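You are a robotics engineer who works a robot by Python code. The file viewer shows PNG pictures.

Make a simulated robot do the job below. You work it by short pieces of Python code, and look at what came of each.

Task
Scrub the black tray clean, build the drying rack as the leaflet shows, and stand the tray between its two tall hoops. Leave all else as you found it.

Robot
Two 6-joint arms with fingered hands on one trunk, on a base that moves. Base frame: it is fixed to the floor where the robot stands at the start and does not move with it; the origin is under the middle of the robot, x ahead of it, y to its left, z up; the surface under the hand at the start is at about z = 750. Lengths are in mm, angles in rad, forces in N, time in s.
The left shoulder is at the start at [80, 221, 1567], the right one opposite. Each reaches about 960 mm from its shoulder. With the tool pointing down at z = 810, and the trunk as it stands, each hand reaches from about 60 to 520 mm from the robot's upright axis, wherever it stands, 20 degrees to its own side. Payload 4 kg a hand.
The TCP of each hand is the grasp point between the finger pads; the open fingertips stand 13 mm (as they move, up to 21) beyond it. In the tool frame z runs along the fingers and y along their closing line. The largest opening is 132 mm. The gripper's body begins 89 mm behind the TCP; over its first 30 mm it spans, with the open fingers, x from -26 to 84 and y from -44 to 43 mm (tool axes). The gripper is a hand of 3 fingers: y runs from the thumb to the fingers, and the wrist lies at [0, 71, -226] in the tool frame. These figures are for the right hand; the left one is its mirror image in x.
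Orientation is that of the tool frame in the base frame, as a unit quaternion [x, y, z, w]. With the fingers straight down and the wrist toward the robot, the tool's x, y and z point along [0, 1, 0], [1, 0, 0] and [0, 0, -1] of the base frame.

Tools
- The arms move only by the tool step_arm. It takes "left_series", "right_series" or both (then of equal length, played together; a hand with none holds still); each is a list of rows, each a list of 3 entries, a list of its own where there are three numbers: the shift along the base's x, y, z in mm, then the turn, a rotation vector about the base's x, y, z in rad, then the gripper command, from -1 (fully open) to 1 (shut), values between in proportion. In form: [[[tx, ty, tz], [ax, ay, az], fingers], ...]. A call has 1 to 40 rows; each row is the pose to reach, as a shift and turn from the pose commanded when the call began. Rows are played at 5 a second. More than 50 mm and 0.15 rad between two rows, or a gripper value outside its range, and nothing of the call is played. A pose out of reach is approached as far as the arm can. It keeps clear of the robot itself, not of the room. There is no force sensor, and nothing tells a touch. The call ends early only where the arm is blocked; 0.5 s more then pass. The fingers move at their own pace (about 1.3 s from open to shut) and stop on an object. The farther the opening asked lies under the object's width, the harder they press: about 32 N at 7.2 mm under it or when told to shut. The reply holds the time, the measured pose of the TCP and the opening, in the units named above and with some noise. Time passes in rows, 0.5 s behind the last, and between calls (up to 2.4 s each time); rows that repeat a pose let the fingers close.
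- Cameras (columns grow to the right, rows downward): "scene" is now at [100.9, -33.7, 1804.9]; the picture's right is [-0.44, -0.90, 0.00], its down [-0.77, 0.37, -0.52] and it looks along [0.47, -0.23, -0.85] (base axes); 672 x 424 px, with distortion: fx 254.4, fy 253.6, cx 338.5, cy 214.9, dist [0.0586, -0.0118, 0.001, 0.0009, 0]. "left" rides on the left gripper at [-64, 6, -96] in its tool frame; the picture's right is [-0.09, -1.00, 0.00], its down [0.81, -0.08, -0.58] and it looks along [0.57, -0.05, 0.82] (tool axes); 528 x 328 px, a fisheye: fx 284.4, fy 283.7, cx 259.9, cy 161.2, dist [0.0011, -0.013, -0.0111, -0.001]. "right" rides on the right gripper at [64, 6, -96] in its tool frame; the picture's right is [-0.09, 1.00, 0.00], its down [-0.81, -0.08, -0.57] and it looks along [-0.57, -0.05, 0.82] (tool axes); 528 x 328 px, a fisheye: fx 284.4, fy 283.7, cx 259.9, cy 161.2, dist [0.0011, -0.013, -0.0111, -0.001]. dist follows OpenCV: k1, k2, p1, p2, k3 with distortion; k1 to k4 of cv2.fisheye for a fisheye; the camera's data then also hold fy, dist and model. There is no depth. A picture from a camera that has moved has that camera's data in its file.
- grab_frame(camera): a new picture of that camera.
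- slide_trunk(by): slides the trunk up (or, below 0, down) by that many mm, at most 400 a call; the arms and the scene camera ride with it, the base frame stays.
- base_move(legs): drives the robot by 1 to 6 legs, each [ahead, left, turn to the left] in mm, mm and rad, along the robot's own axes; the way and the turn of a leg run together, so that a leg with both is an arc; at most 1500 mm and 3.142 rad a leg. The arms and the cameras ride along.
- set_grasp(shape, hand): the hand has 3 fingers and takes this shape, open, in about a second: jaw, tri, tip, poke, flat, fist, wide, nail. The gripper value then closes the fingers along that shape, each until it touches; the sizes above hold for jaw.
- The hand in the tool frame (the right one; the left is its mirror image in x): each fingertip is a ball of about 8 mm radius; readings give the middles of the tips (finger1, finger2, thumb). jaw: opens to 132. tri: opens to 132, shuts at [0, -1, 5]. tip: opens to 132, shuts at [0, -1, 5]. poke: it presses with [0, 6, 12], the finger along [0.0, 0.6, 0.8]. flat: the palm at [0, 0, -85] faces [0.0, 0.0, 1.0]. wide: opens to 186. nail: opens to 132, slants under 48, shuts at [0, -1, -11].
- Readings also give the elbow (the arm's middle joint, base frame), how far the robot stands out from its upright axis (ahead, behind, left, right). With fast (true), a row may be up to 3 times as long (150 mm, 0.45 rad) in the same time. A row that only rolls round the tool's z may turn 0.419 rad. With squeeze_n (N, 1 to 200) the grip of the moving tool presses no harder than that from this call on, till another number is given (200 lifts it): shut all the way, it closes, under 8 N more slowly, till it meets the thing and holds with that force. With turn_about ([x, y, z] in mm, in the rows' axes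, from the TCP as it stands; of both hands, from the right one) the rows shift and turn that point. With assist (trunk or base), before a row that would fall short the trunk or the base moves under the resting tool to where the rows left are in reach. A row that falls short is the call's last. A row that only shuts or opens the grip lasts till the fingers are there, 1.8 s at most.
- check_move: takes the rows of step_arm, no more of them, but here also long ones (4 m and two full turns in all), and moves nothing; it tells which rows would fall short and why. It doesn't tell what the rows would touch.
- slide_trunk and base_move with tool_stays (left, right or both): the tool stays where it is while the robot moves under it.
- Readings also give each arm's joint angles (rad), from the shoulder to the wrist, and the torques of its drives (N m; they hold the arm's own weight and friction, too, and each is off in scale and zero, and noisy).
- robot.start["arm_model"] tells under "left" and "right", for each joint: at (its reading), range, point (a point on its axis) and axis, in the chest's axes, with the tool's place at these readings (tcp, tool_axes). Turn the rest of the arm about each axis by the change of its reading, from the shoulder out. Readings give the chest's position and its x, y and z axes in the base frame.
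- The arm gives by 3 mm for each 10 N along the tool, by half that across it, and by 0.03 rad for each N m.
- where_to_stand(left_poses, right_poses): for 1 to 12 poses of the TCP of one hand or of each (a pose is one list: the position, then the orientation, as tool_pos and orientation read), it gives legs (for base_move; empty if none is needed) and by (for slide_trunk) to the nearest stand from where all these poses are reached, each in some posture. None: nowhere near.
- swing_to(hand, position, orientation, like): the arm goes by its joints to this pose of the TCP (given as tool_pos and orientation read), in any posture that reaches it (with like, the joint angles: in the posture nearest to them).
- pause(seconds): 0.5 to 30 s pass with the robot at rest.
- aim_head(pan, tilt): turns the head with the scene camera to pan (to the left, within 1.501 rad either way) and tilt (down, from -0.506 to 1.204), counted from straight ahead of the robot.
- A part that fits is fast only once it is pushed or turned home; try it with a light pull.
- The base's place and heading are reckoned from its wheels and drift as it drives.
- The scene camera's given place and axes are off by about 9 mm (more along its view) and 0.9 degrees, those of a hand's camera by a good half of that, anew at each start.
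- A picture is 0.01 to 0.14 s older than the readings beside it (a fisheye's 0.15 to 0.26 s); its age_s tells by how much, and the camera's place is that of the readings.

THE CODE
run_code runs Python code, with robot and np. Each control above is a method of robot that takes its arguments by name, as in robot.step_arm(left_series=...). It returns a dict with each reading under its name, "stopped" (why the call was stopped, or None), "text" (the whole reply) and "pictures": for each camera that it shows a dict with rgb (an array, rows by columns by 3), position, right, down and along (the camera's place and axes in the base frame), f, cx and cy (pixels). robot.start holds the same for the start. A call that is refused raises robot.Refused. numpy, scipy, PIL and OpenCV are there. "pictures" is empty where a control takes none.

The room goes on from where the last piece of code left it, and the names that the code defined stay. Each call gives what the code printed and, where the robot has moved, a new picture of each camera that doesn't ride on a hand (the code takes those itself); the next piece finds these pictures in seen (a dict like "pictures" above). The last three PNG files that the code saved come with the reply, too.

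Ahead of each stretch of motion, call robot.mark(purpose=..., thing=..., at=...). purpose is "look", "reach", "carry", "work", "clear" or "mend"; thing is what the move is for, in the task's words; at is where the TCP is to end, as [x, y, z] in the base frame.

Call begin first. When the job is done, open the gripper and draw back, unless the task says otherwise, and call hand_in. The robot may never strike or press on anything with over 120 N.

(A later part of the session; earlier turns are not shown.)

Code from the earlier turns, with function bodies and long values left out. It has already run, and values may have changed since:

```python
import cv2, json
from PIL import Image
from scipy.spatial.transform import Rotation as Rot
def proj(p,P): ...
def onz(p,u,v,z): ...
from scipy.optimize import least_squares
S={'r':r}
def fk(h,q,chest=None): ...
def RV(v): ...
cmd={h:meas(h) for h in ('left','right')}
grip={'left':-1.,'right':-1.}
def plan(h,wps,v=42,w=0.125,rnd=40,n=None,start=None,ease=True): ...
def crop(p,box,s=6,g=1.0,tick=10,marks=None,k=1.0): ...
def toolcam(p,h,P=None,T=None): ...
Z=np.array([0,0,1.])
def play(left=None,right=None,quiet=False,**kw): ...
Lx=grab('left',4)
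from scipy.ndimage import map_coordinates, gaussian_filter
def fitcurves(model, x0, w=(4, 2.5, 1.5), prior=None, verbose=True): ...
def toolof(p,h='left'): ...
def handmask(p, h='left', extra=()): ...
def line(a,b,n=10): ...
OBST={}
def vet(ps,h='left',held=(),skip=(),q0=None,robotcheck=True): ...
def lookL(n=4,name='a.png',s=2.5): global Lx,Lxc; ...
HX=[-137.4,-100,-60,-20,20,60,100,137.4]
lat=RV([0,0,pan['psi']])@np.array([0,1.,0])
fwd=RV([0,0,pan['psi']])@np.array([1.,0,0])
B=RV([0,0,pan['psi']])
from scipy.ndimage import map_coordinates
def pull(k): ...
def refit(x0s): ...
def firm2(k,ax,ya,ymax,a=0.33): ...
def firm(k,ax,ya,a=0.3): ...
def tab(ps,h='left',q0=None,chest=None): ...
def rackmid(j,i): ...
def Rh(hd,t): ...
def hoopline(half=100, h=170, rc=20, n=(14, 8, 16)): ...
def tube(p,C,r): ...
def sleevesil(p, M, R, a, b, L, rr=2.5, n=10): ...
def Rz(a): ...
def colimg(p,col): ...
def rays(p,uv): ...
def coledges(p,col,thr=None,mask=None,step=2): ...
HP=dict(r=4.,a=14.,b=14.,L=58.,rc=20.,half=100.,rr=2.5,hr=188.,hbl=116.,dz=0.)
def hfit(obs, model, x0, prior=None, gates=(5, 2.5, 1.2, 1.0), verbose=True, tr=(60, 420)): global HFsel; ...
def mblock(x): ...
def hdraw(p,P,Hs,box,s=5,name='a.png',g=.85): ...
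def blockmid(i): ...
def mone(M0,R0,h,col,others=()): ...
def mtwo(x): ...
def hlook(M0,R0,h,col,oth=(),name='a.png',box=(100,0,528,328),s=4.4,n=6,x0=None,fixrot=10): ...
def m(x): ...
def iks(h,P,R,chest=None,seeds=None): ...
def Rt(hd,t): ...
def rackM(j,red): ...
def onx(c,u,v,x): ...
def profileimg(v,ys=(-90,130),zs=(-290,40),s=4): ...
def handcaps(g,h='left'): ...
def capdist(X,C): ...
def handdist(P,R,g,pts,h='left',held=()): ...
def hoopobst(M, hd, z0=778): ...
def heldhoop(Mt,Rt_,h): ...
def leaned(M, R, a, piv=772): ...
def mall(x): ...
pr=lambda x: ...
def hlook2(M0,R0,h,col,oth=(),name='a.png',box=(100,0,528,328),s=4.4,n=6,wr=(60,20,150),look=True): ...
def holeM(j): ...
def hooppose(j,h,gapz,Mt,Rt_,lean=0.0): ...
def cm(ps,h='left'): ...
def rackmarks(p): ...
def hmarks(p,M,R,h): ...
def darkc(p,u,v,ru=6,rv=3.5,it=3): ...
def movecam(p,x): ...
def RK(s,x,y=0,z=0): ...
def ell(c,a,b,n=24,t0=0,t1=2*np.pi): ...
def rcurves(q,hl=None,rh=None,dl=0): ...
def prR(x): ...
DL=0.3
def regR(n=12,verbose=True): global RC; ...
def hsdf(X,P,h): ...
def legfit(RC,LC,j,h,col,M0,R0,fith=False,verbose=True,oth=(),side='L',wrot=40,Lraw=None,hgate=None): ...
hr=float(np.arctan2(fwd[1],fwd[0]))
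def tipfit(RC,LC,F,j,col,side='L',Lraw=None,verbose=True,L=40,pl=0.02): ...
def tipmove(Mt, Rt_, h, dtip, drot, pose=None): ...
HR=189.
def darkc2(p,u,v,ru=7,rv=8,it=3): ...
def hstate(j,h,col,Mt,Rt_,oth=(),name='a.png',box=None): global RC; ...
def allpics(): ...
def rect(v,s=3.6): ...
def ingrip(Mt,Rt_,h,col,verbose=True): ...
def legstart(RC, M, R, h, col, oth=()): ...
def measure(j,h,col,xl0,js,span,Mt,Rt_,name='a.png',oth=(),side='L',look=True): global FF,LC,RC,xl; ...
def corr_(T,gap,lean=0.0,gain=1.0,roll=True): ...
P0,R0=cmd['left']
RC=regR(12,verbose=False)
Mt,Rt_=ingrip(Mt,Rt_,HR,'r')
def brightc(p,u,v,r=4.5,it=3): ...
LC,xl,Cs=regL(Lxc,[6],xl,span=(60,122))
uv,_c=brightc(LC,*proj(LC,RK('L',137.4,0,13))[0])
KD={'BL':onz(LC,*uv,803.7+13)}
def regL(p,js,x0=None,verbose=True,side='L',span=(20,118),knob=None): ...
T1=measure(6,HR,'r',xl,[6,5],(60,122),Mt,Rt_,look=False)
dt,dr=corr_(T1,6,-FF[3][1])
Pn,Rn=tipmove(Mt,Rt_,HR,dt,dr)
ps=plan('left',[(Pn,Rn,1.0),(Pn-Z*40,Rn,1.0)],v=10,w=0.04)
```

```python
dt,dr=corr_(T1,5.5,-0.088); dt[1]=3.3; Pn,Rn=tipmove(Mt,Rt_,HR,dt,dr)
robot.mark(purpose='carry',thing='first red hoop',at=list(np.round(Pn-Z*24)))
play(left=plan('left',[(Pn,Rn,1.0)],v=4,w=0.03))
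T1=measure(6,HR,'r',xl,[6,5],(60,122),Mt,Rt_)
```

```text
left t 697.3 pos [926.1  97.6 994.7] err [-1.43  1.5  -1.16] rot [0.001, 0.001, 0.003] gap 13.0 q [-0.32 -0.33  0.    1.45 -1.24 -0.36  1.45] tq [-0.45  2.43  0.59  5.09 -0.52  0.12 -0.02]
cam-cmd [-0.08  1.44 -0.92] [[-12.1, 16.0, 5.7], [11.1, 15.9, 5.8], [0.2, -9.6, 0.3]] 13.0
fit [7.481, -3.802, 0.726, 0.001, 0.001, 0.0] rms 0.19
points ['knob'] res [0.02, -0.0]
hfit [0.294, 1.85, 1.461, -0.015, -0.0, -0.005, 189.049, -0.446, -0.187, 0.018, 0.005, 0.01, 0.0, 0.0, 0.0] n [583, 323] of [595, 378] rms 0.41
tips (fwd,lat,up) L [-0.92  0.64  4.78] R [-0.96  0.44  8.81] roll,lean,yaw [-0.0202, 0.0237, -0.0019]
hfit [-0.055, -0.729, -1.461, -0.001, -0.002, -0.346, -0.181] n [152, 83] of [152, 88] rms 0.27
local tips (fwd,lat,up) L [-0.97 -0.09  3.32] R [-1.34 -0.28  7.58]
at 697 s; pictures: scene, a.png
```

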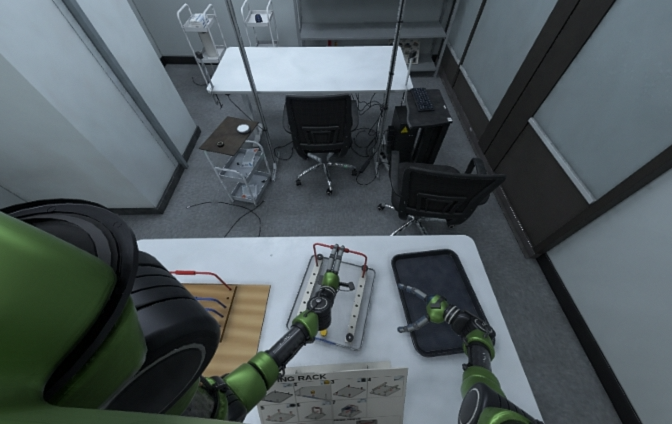

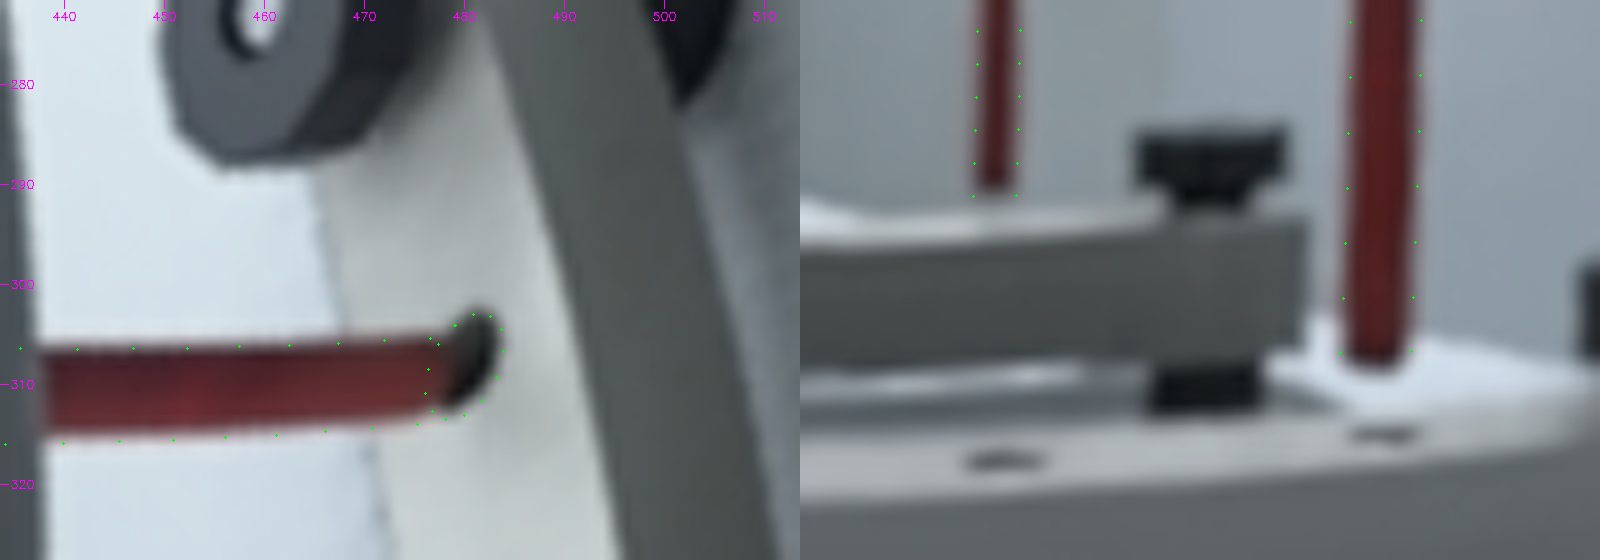

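```python
rows=[tipmove(Mt,Rt_,HR,[f,0,z],[0.0,0.0,0.0])+(1.0,) for f,z in ((0.8,-1.6),(1.0,-3.2))]
play(left=rows)
T1=measure(6,HR,'r',xl,[6,5],(60,122),Mt,Rt_)
```

```text
left t 698.2 pos [926.6  98.5 991.4] err [-1.91  2.59 -1.26] rot [0.001, 0.001, 0.003] gap 12.9 q [-0.31 -0.33  0.    1.44 -1.26 -0.35  1.46] tq [-0.51  2.45  0.56  5.15 -0.52  0.07 -0.02]
cam-cmd [-0.12  3.84 -1.36] [[-12.1, 16.0, 5.7], [11.1, 15.9, 5.8], [0.2, -9.6, 0.3]] 12.9
fit [8.662, -4.803, 1.399, -0.001, -0.001, -0.001] rms 0.11
points ['knob'] res [-0.01, -0.0]
hfit [1.67, 2.182, 1.809, -0.019, 0.008, -0.005, 189.063, -0.434, -0.199, 0.022, 0.005, 0.008, 0.0, 0.0, 0.0] n [579, 325] of [592, 379] rms 0.43
tips (fwd,lat,up) L [0.99 2.44 2.14] R [0.89 2.25 6.44] roll,lean,yaw [-0.0215, 0.0228, -0.0022]
hfit [-0.728, -2.513, 1.487, 0.012, -0.002, -0.383, -0.228] n [150, 84] of [150, 89] rms 0.26
local tips (fwd,lat,up) L [ 0.26 -0.07  3.63] R [-0.28 -0.3   5.48]
at 698 s; pictures: scene, a.png
```

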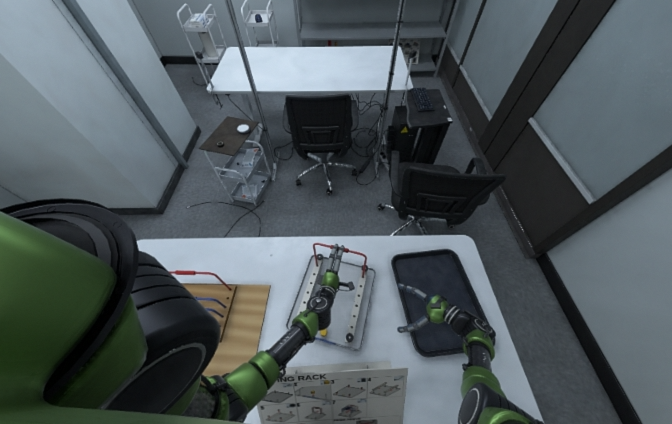

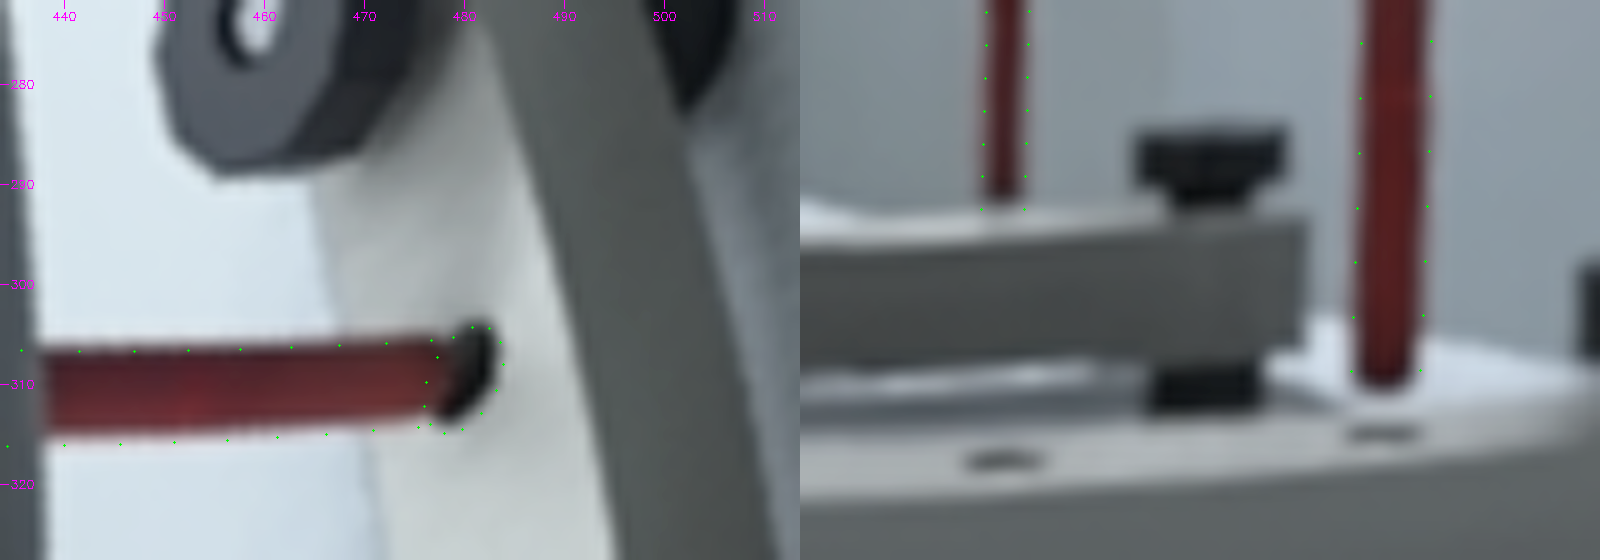

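```python
rows=[tipmove(Mt,Rt_,HR,[f,l,z],[0.0,0.0,0.0])+(1.0,) for f,l,z in ((-0.1,-0.6,-1.8),(-0.2,-1.0,-3.6),(-0.2,-1.0,-5.4),(-0.2,-1.0,-7.2),(-0.2,-1.0,-9.5))]
play(left=rows)
_=hstate(6,HR,'r',Mt,Rt_)
```

```text
left t 699.6 pos [925.5  96.7 983. ] err [-2.62  1.73 -0.16] rot [0.001, 0.001, 0.003] gap 12.9 q [-0.32 -0.31  0.    1.39 -1.34 -0.35  1.56] tq [-0.51  1.8   0.57  4.93 -0.51  0.13 -0.03]
cam-cmd [-1.82  2.45 -1.09] [[-12.1, 16.0, 5.7], [11.1, 15.9, 5.8], [0.2, -9.6, 0.3]] 12.9
bar z 988.83 tip depth 3.87 top fwd,lat [ 3.14 -1.06] roll,lean,yaw [0.0055, 0.0135, -0.0034]
at 700 s; pictures: scene, a.png
```

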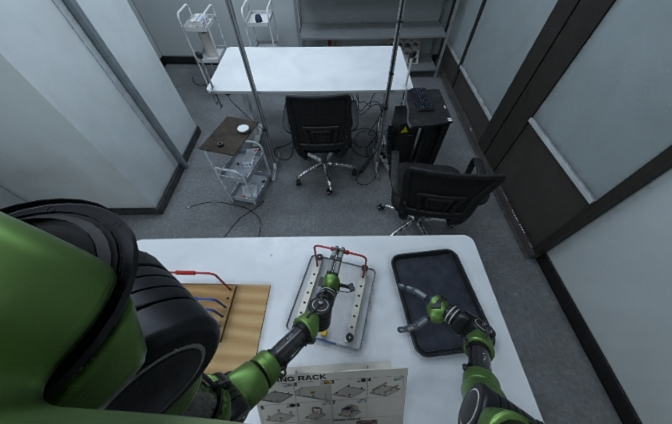

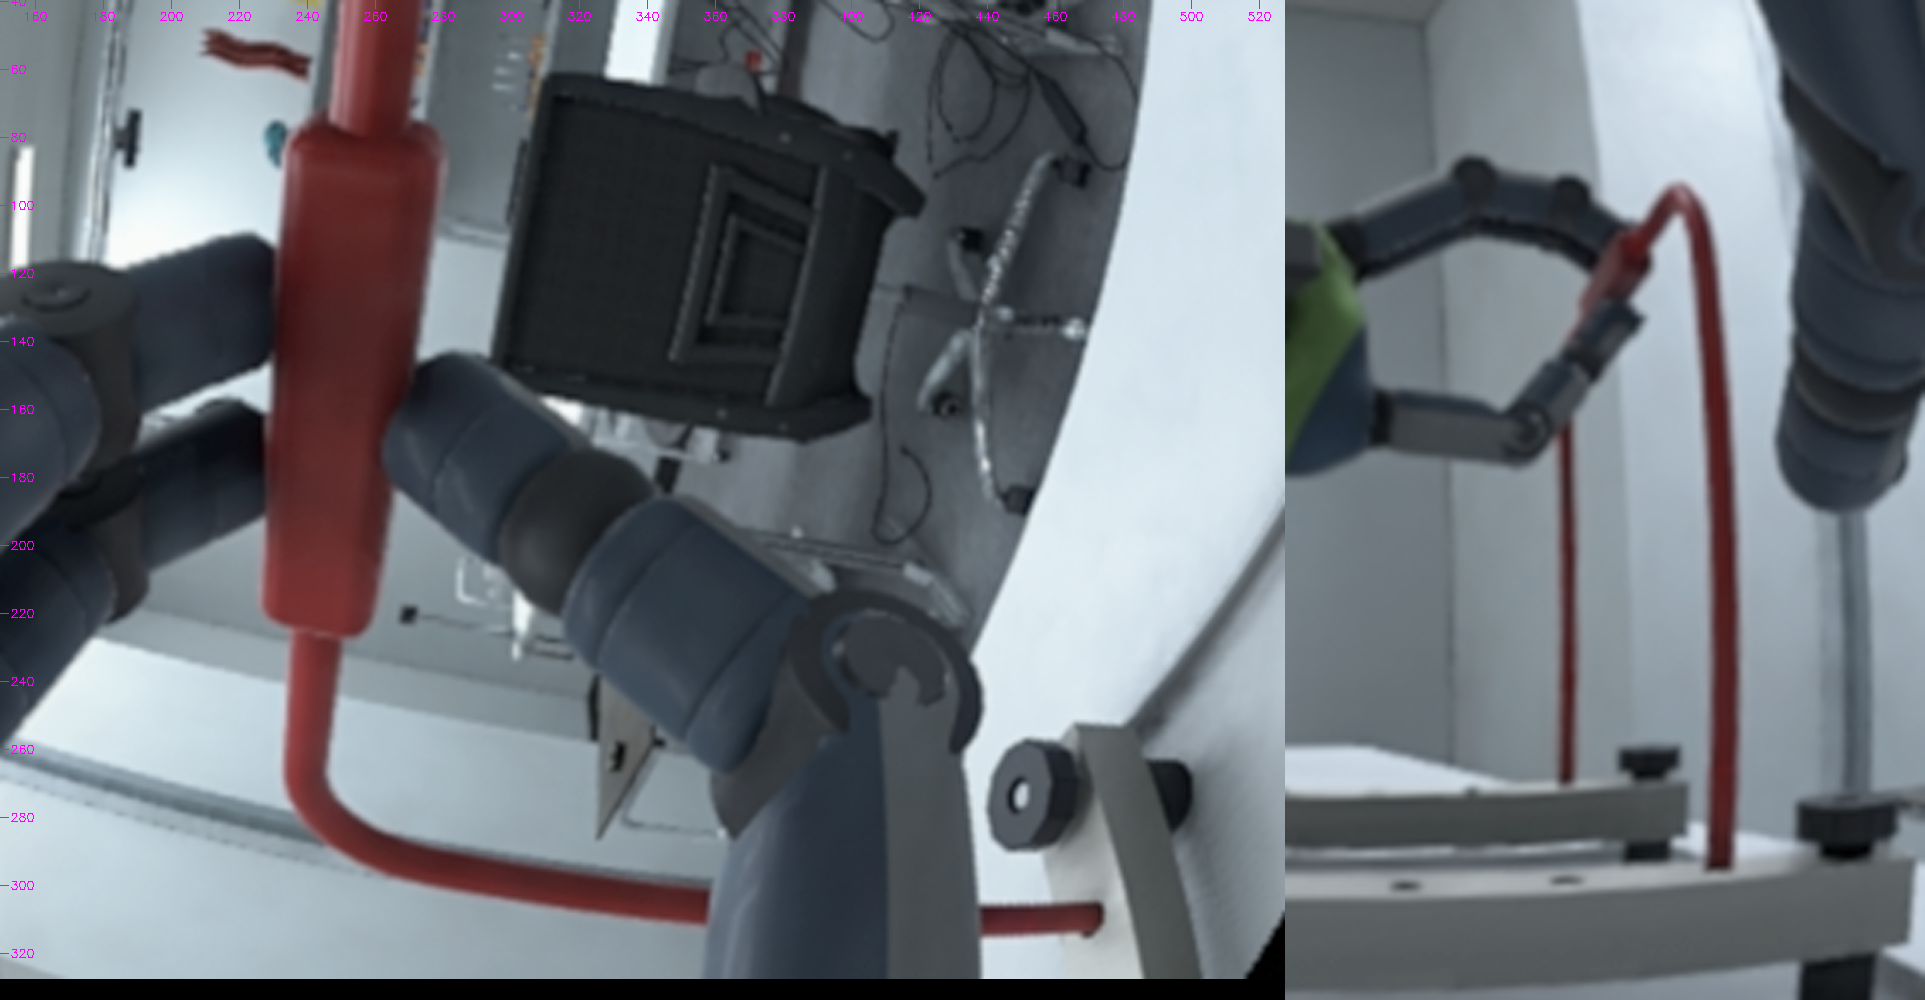

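```python
P0,R0=cmd['left']; Pb=P0.copy(); Rb0=R0.copy()
def prow(d,back,roll,pitch): return (Pb-Z*d-fwd*back,RV(fwd*roll)@RV(lat*pitch)@Rb0,1.0)
rows=[prow(4,1,0.004,0),prow(8,2,0.008,0.0),prow(12,3,0.01,0.0),prow(15.5,3,0.01,0.0),prow(20,3.3,0.01,0.008),prow(25,3.6,0.012,0.016),prow(29,4,0.014,0.024),prow(32,4.3,0.016,0.03)]
ok=vet(rows)
robot.mark(purpose='work',thing='first red hoop',at=list(np.round(Pb-Z*19)))
if ok: play(left=rows)
def fz(tq0=5.3):
    q=S['r']['left_joint angles']; P,T,J=fk('left',q); return (tq0-S['r']['left_joint torques'][3])/np.linalg.norm((P-J[3])[:2])*1000
_=hstate(6,HR,'r',Mt,Rt_); print('F',fz(5.0)); _g=ingrip(Mt,Rt_,HR,'r')
```

```text
left rows 8 worst err 0.0 max jump 0.04 end [-0.32 -0.26  0.    1.26 -1.46 -0.34  1.68] min [-0.32 -0.3   0.    1.26 -1.47 -0.35  1.57] max [-0.32 -0.26  0.    1.37 -1.36 -0.34  1.69]
  leaf 29 arms 161 {} every row is in reach
left t 701.7 pos [926.   96.2 961.4] err [ 2.1   0.41 10.24] rot [-0.011, -0.023, 0.004] gap 12.6 q [-0.32 -0.27  0.    1.29 -1.49 -0.35  1.71] tq [-1.17 -6.56  0.55 -6.01  1.92  1.24 -0.18]
cam-cmd [3.42 0.37 8.72] [[-11.3, 22.4, 8.3], [12.1, 22.0, 7.5], [-0.4, -2.7, -0.7]] 12.6
bar z 973.9 tip depth 18.8 top fwd,lat [ 3.53 -1.07] roll,lean,yaw [0.0067, 0.0177, 0.0015]
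F 22.25343520983902
hfit [0.564, -0.877, -0.539, -0.003, -0.016, -0.001] n [135] of [343] rms 0.44
sleeve in tool [0.59 1.03 2.67] rot [-0.0032, -0.0162, -0.001] [[-11.3, 22.4, 8.3], [12.1, 22.0, 7.5], [-0.4, -2.7, -0.7]]
at 702 s; pictures: scene, a.png
```

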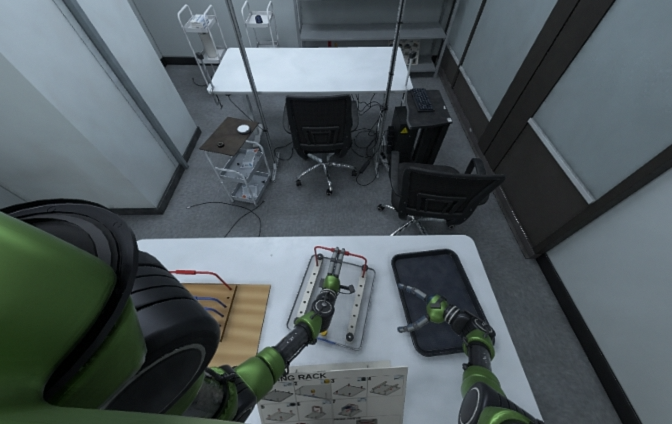

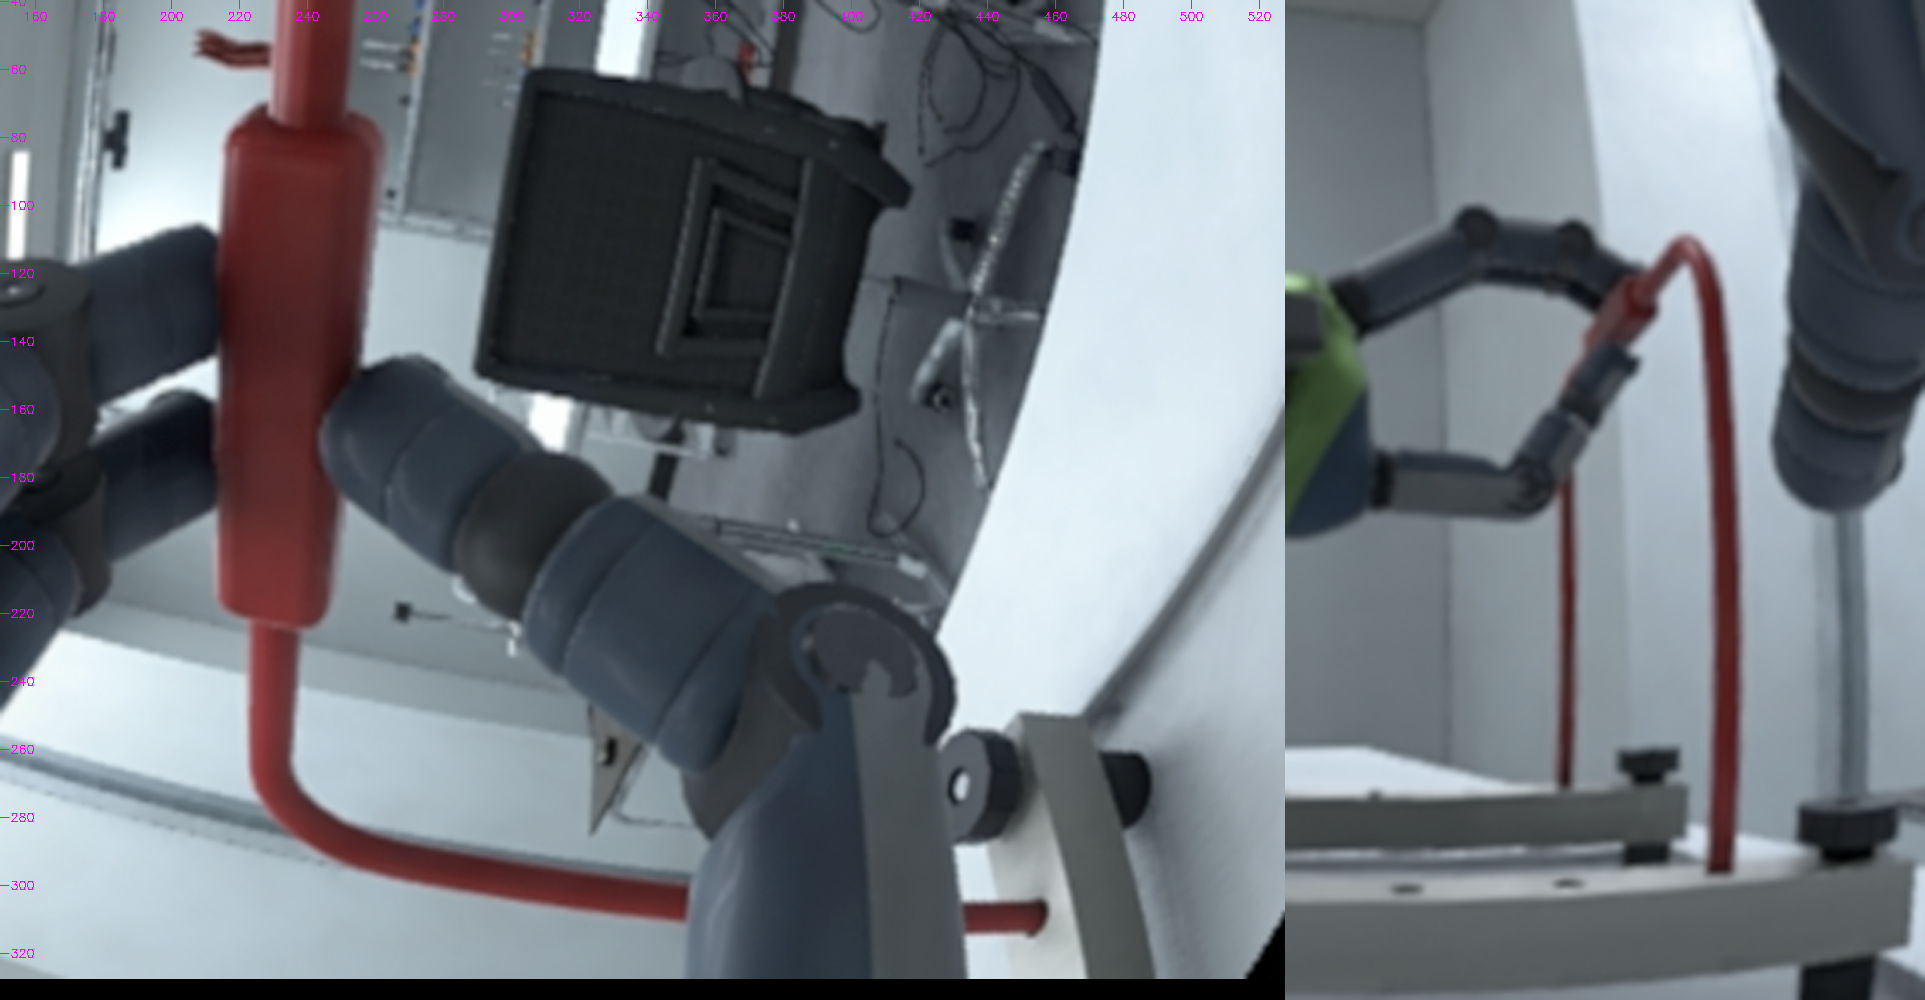

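```python
rows=[prow(26,3.8,0.013,0.02),prow(19,3.3,0.01,0.008),prow(14,3,0.01,0.0),prow(11.5,3,0.01,0.0)]
robot.mark(purpose='work',thing='first red hoop',at=list(np.round(Pb-Z*12)))
play(left=rows)
_=hstate(6,HR,'r',Mt,Rt_); print('F',fz(5.0))
```

```text
left t 703.0 pos [921.4  96.9 971.8] err [-3.78  1.36  0.14] rot [0.002, -0.003, 0.007] gap 13.1 q [-0.33 -0.3   0.    1.34 -1.45 -0.36  1.66] tq [ 0.    2.04  0.61  5.21 -0.34 -0.06 -0.07]
cam-cmd [-2.1   1.89 -0.22] [[-12.9, 19.1, 7.4], [12.7, 19.3, 7.0], [0.2, -7.0, 0.4]] 13.1
bar z 979.25 tip depth 13.45 top fwd,lat [-0.2  -3.23] roll,lean,yaw [0.0188, 0.001, -0.0029]
F -0.4201043270559991
at 703 s; pictures: scene, a.png
```

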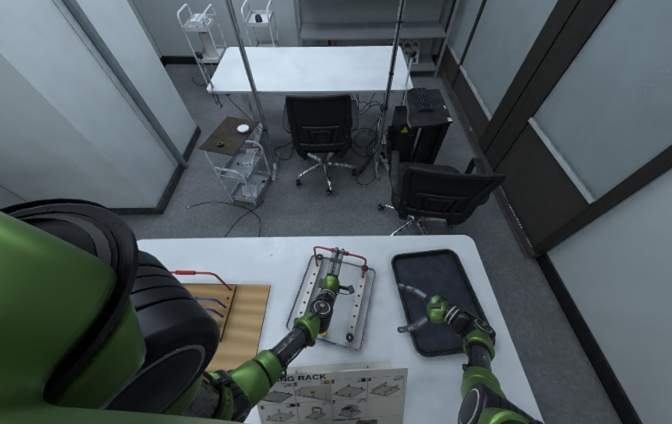

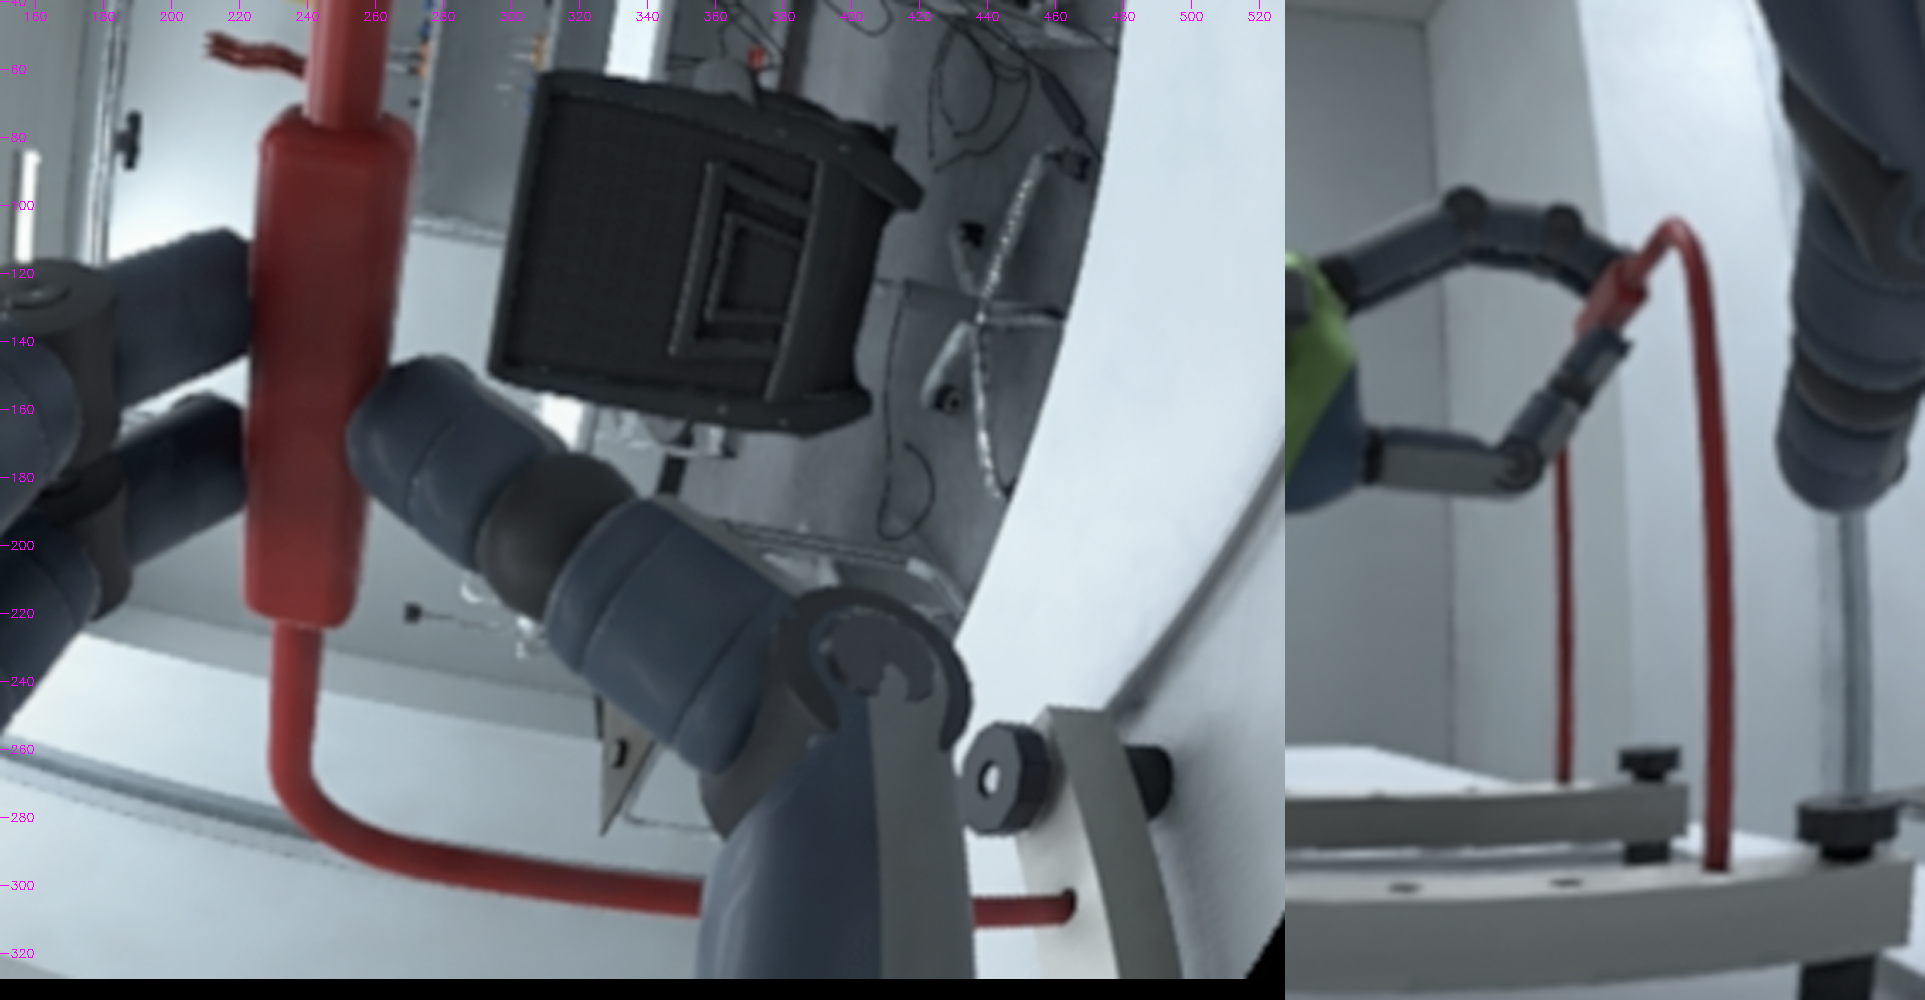

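```python
Mw=_[0].copy(); Pt,Tt=toolof(Lxc)
c=toolcam(Lx,'left',np.zeros(3),np.eye(3)); Mt2,Rt2=ingrip(np.array([0,5.5,3.5]),Rt_,HR,'r')
Pc,Rc_=cmd['left']; Mc=Pc+Rc_@Mt2-Z*5.4      # seated sleeve, in command coordinates
print(Mc)
def fingerpose(Mc,t,g,up,back=1.5,hd=None):
    R=Rh(hr+0.008 if hd is None else hd,t); y=8.3+33*(1-g); return (Mc+Z*(7.7+7.5+up)-fwd*back-R@np.array([0,y,4.7]),R,g)
wps=[(Pc-Z*5.4,Rc_,1.0),(Pc-Z*4,Rc_,0.55),fingerpose(Mc,1.4,0.6,5,2),fingerpose(Mc,0.72,0.76,4)]
ps=[wps[0],wps[1]]+plan('left',wps[2:],start=wps[1],v=15,w=0.13,rnd=3)
OBST['rack6']=hoopobst(Mc,hr,804)
ok=vet(ps,skip=('rack6',)); print([round(handdist(*q,OBST['rack6'])-4,1) for q in ps]); tab(ps)
```

```text
hfit [-0.604, -0.791, 0.178, -0.002, -0.011, -0.005] n [313] of [362] rms 0.47
sleeve in tool [-0.6   4.71  3.68] rot [-0.0015, -0.011, -0.0053] [[-12.9, 19.1, 7.4], [12.7, 19.3, 7.0], [0.2, -7.0, 0.4]]
[927.91  94.46 971.5 ]
left rows 11 worst err 0.0 max jump 0.46 end [-0.17 -0.15  0.    1.82 -0.01 -1.65  0.25] min [-0.32 -0.35  0.    1.31 -1.47 -1.65  0.25] max [-0.17 -0.15  0.    1.83 -0.01 -0.35  1.69]
  leaf 32 arms 164 {} every row is in reach
[np.float64(-11.5), np.float64(3.2), np.float64(3.5), np.float64(3.8), np.float64(3.9), np.float64(4.0), np.float64(3.9), np.float64(3.7), np.float64(3.3), np.float64(3.0), np.float64(2.9)]
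1 [925  96 966] 4.5 [-0.32 -0.28  1.31 -1.47 -0.35  1.69] 32
2 [925  96 968] 4.5 [-0.32 -0.28  1.32 -1.46 -0.35  1.67] 32
3 [924  96 968] 4.49 [-0.32 -0.31  1.4  -1.11 -0.37  1.32] 41
4 [921  96 970] 1.43 [-0.31 -0.34  1.53 -0.64 -0.48  0.86] 58
5 [918  96 972] 1.39 [-0.29 -0.35  1.63 -0.39 -0.65  0.6 ] 76
6 [917  97 974] 1.39 [-0.27 -0.35  1.72 -0.25 -0.85  0.46] 86
7 [915  97 976] 1.39 [-0.24 -0.32  1.78 -0.15 -1.05  0.37] 92
8 [914  97 978] 1.39 [-0.22 -0.28  1.82 -0.09 -1.25  0.31] 98
9 [913  97 981] 1.39 [-0.2  -0.23  1.83 -0.05 -1.44  0.28] 104
10 [912  97 983] 1.39 [-0.18 -0.18  1.83 -0.02 -1.59  0.26] 112
11 [911  98 984] 1.39 [-0.17 -0.15  1.82 -0.01 -1.65  0.25] 115
at 703 s; pictures: scene
```

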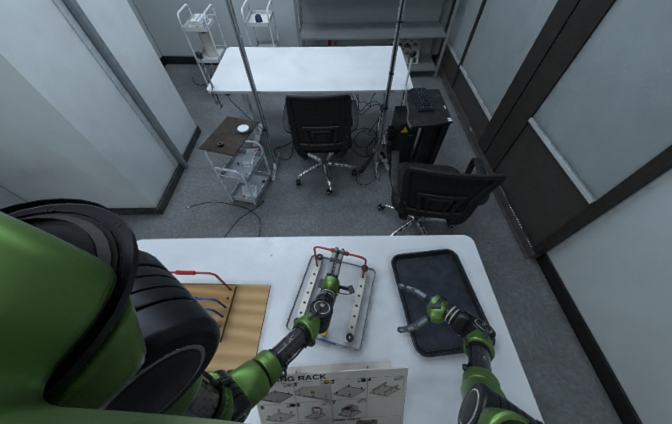

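```python
ps=[wps[0],wps[1]]+plan('left',wps[2:3],start=wps[1],v=15,w=0.075,ease=False)+plan('left',wps[3:],start=wps[2],v=15,w=0.13)
ok=vet(ps,skip=('rack6',))
robot.mark(purpose='reach',thing='first red hoop',at=list(np.round(ps[-1][0])))
if ok: play(left=ps,squeeze_n=200)
def fingerview(j,h,col,name='a.png'):
    M,R=hstate(j,h,col,np.array([0,0,0.]),None,name=None) if False else (None,None)
lookL(6,None); RC=regR(10,verbose=False)
Pt,Tt=toolof(Lxc); Ms=holeM(6)+Z*170
hk=hlook2(Ms+np.array([-5,3,-1]),Rz(hr+.008),170,'r',look=False,wr=(100,20,300),name='a.png',box=(100,0,528,328),s=3)
for t in S['r']['left_fingertips']: print('tip rel sleeve',B.T@(Pt+Tt@np.array(t)-hk[0]))
Image.fromarray(np.ascontiguousarray(crop(RC,(110,160,230,270),8,.85,0)[::-1,::-1])).save('b.png')
```

```text
left rows 14 worst err 0.0 max jump 0.32 end [-0.17 -0.15  0.    1.82 -0.01 -1.65  0.25] min [-0.32 -0.36  0.    1.31 -1.47 -1.65  0.25] max [-0.17 -0.15  0.    1.83 -0.01 -0.35  1.69]
  leaf 32 arms 164 {} every row is in reach
left t 706.5 pos [908.6  98.7 982.8] err [-2.81  1.13 -0.73] rot [0.003, -0.001, 0.005] gap 15.6 q [-0.17 -0.17  0.    1.83 -0.01 -1.65  0.25] tq [ 0.02  4.87  0.53  5.69 -0.09  0.12 -0.01]
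cam-cmd [-0.86  1.2  -1.26] [[-12.1, 15.5, 6.7], [11.7, 16.2, 5.9], [0.4, -17.4, 5.0]] 15.6
hfit [6.346, -0.167, 0.787, 0.002, 0.037, 0.003, 0.0, 0.0, 0.0] n [275] of [288] rms 0.47
sleeve [930.51  95.33 973.49] in tool [ 0.27  9.42 19.97] roll,lean [0.0019, 0.0371] heading -0.1821
tip rel sleeve [ -4.08 -12.44  13.95]
tip rel sleeve [-4.28 11.36 15.07]
tip rel sleeve [-30.02  -0.1   -6.46]
at 706 s; pictures: scene, a.png, b.png
```

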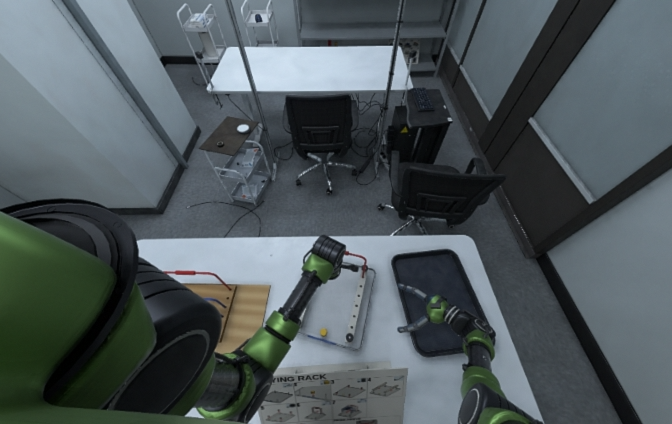

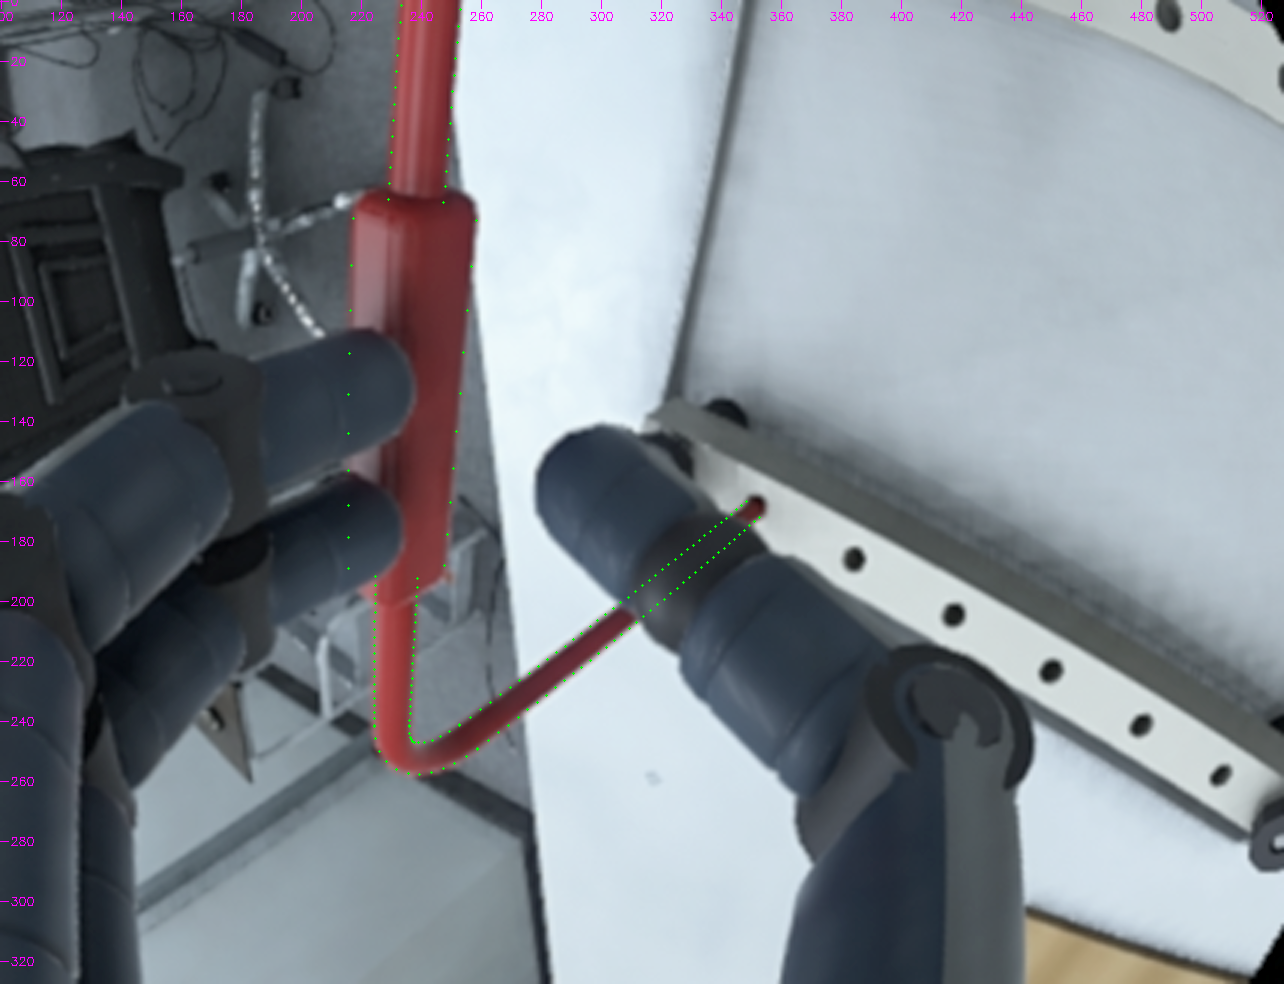

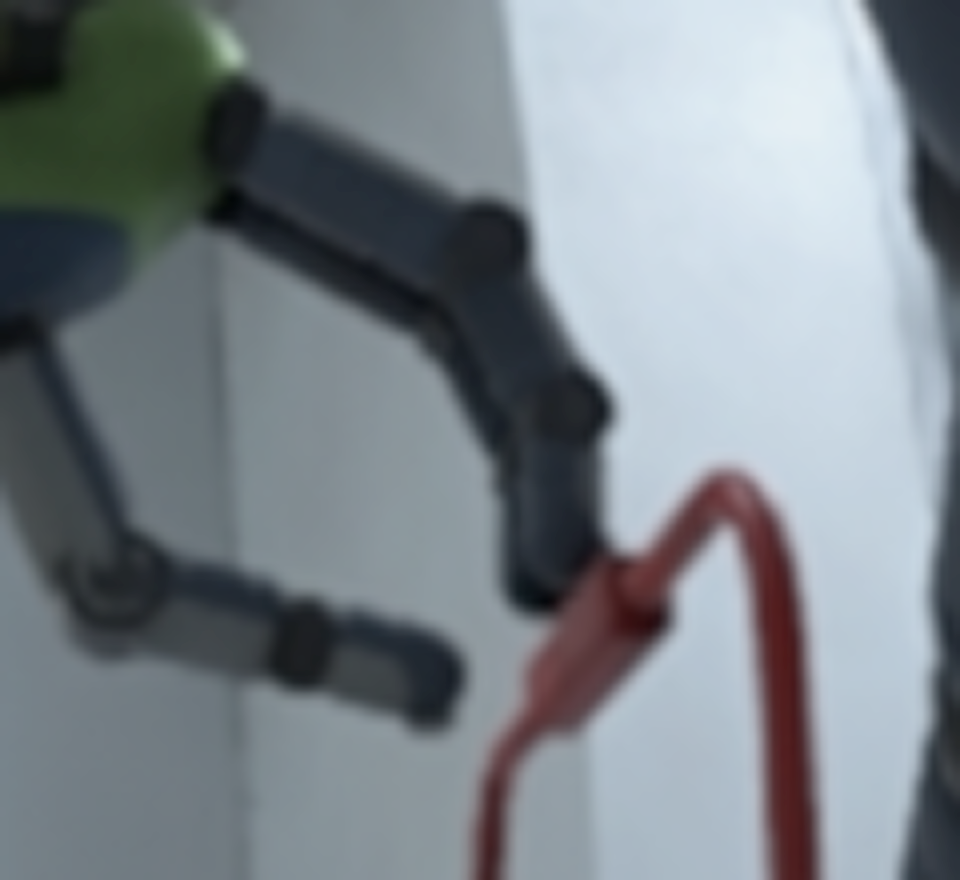

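```python
def rcstate(j,h,col,oth=(),ztop=None,verbose=True):
    M0=holeM(j)+Z*((h-19) if ztop is None else ztop-803.7); R0=Rz(hr); c=np.clip(gaussian_filter(colimg(RC,col),0.7)-(0.03 if col=='r' else .06),0,.25)
    L=np.vstack([line(np.array([0,100*s,-h+25.]),np.array([0,100*s,-30.]),25) for s in (1,-1)]); best=(-1,)
    for a in np.arange(-0.07,0.071,0.005):
        Mn,Rn=leaned(M0,R0,a,795); uv=proj(RC,Mn+L@Rn.T); v=map_coordinates(c,[uv[:,1],uv[:,0]],order=1).sum()
        if v>best[0]: best=(v,Mn,Rn)
    M0,R0=best[1:]
    e=coledges(RC,col,thr=0.06 if col=='r' else 0.1,step=1); C=np.vstack([M0+c@R0.T for c in hoopline(100,M0[2]-807,HP['rc'],(60,12,20)).values()]); uv=proj(RC,C); e=e[np.linalg.norm(e[:,None]-uv[None],axis=2).min(1)<9]
    m=lambda x:(HP,[(M0+B@x[:3],R0@RV(x[3:6]),(h+30,x[6]),'A')]+[(o[0],o[1],(o[2],x[6]),'A') for o in oth])
    def pr(x):
        R=R0@RV(x[3:6]); f=B.T@(M0+B@x[:3]+R@np.array([0,0,-(M0[2]-803.7)])-holeM(j)); return np.r_[f[1]*4,x[3]*3000,(x[6]+.45)*3]
    x=hfit([(RC,e,'A')],m,np.r_[np.zeros(6),-.45],prior=pr,gates=(5,3,1.5,1.0),tr=(150,560),verbose=False)
    M=M0+B@x[:3]; R=R0@RV(x[3:6]); ang=Rot.from_matrix(Rz(hr).T@R).as_rotvec()
    if verbose: print('RC: bar z',round(M[2],2),'depth',round(803.7-(M[2]-h),2),'top fwd,lat',(B.T@(M-holeM(j)))[:2],'roll,lean,yaw',np.round(ang,4).tolist())
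    return M,R
Mr,Rr_=rcstate(6,HR,'r')
def regL2(p,x0,holes,verbose=True):
    x=np.array(x0,float)
    for it in range(2):
        c=movecam(p,x); pts=[(RK(s,HX[j]+(DL if s=='L' else 0)),) for s,j in holes]; pts=[(X,darkc2(p,*proj(c,X)[0],7.5 if it else 10,7.5 if it else 10)[0]) for X, in pts]
        pr=lambda x:np.r_[np.concatenate([(proj(movecam(p,x),X)[0]-h)*4 for X,h in pts]),(x[:3]-x0[:3])/4,x[3:]/0.008]
        x=least_squares(pr,x,loss='soft_l1').x
    if verbose: print('regL2',np.round(x,4).tolist(),'res',np.round(pr(x)[:2*len(pts)]/4,2).tolist())
    return movecam(p,x),x
LC,xl2=regL2(Lxc,np.array([5,-4,1,0,0,0.]),[('L',1),('L',2),('L',3),('L',4),('L',5)])
Pt,Tt=toolof(LC)
for t in S['r']['left_fingertips']: print('tip rel sleeve',B.T@(Pt+Tt@np.array(t)-Mr))
e=coledges(LC,'r',mask=handmask(Lx)); x=hfit([(LC,e,'r')],lambda x:(HP,[(Mr+B@x[:3],Rr_@RV(x[3:6]),(200,-.15),'r')]),np.zeros(6),prior=lambda x:np.r_[x[:3]*.1,x[3:]*np.array([500,500,500])])
for t in S['r']['left_fingertips']: print('tip rel sleeve (own camera)',B.T@(Pt+Tt@np.array(t)-Mr)-x[:3])
```

```text
RC: bar z 973.72 depth 18.98 top fwd,lat [ 5.38 -0.02] roll,lean,yaw [-0.0001, 0.0307, -0.004]
regL2 [6.1006, -2.0585, -1.3765, -0.0002, -0.0044, -0.0025] res [-0.1, -0.08, 0.03, 0.04, 0.04, 0.05, 0.05, 0.01, -0.05, -0.03]
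tip rel sleeve [ -1.89 -10.37  12.7 ]
tip rel sleeve [-2.03 13.42 13.84]
tip rel sleeve [-27.71   2.04  -7.81]
hfit [1.402, 1.458, -0.372, -0.001, 0.0, 0.008] n [275] of [288] rms 0.49
tip rel sleeve (own camera) [ -3.29 -11.83  13.08]
tip rel sleeve (own camera) [-3.43 11.97 14.21]
tip rel sleeve (own camera) [-29.11   0.58  -7.44]
at 706 s; pictures: none, as the robot has not moved
```

```python
Pb,Rb0=cmd['left'][0].copy(),cmd['left'][1].copy(); g0=grip['left']
rw=lambda f,z:(Pb+fwd*f+Z*z,Rb0,g0)
robot.mark(purpose='work',thing='first red hoop',at=list(np.round(Pb-Z*3)))
play(left=[rw(1,3),rw(4.5,2.5),rw(4.5,-1),rw(2,-3),rw(-1.5,-5),rw(-2,-9),rw(-2,-13)])
def pstate(j,h,col,tq0,oth=(),name='b.png',box=(110,160,230,270)):
    global RC
    lookL(4,None); RC=regR(10,verbose=False); M,R=rcstate(j,h,col,oth); print('F',round(fz(tq0),1))
    if name:
        a=np.ascontiguousarray(crop(RC,box,6,.85,0)[::-1,::-1]); b=crop(Lx,(130,40,400,300),a.shape[0]/260,.85,20); hh=min(a.shape[0],b.shape[0]); Image.fromarray(np.hstack([a[:hh],b[:hh]])).save(name)
    return M,R
_=pstate(6,HR,'r',5.5)
```

```text
left t 708.5 pos [908.7  98.7 977.1] err [-0.75  0.75  6.57] rot [-0.001, -0.021, 0.006] gap 19.2 q [-0.17 -0.17  0.    1.82 -0.01 -1.6   0.26] tq [-0.7  -1.36  0.6  -0.21  0.81 -1.57 -0.14]
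cam-cmd [0.28 1.66 5.96] [[-11.1, 21.9, 6.1], [12.4, 22.3, 6.2], [0.4, -17.4, 5.0]] 19.2
RC: bar z 973.63 depth 19.07 top fwd,lat [5.95 0.  ] roll,lean,yaw [-0.0, 0.0335, -0.0024]
F 12.9
at 708 s; pictures: scene, b.png
```

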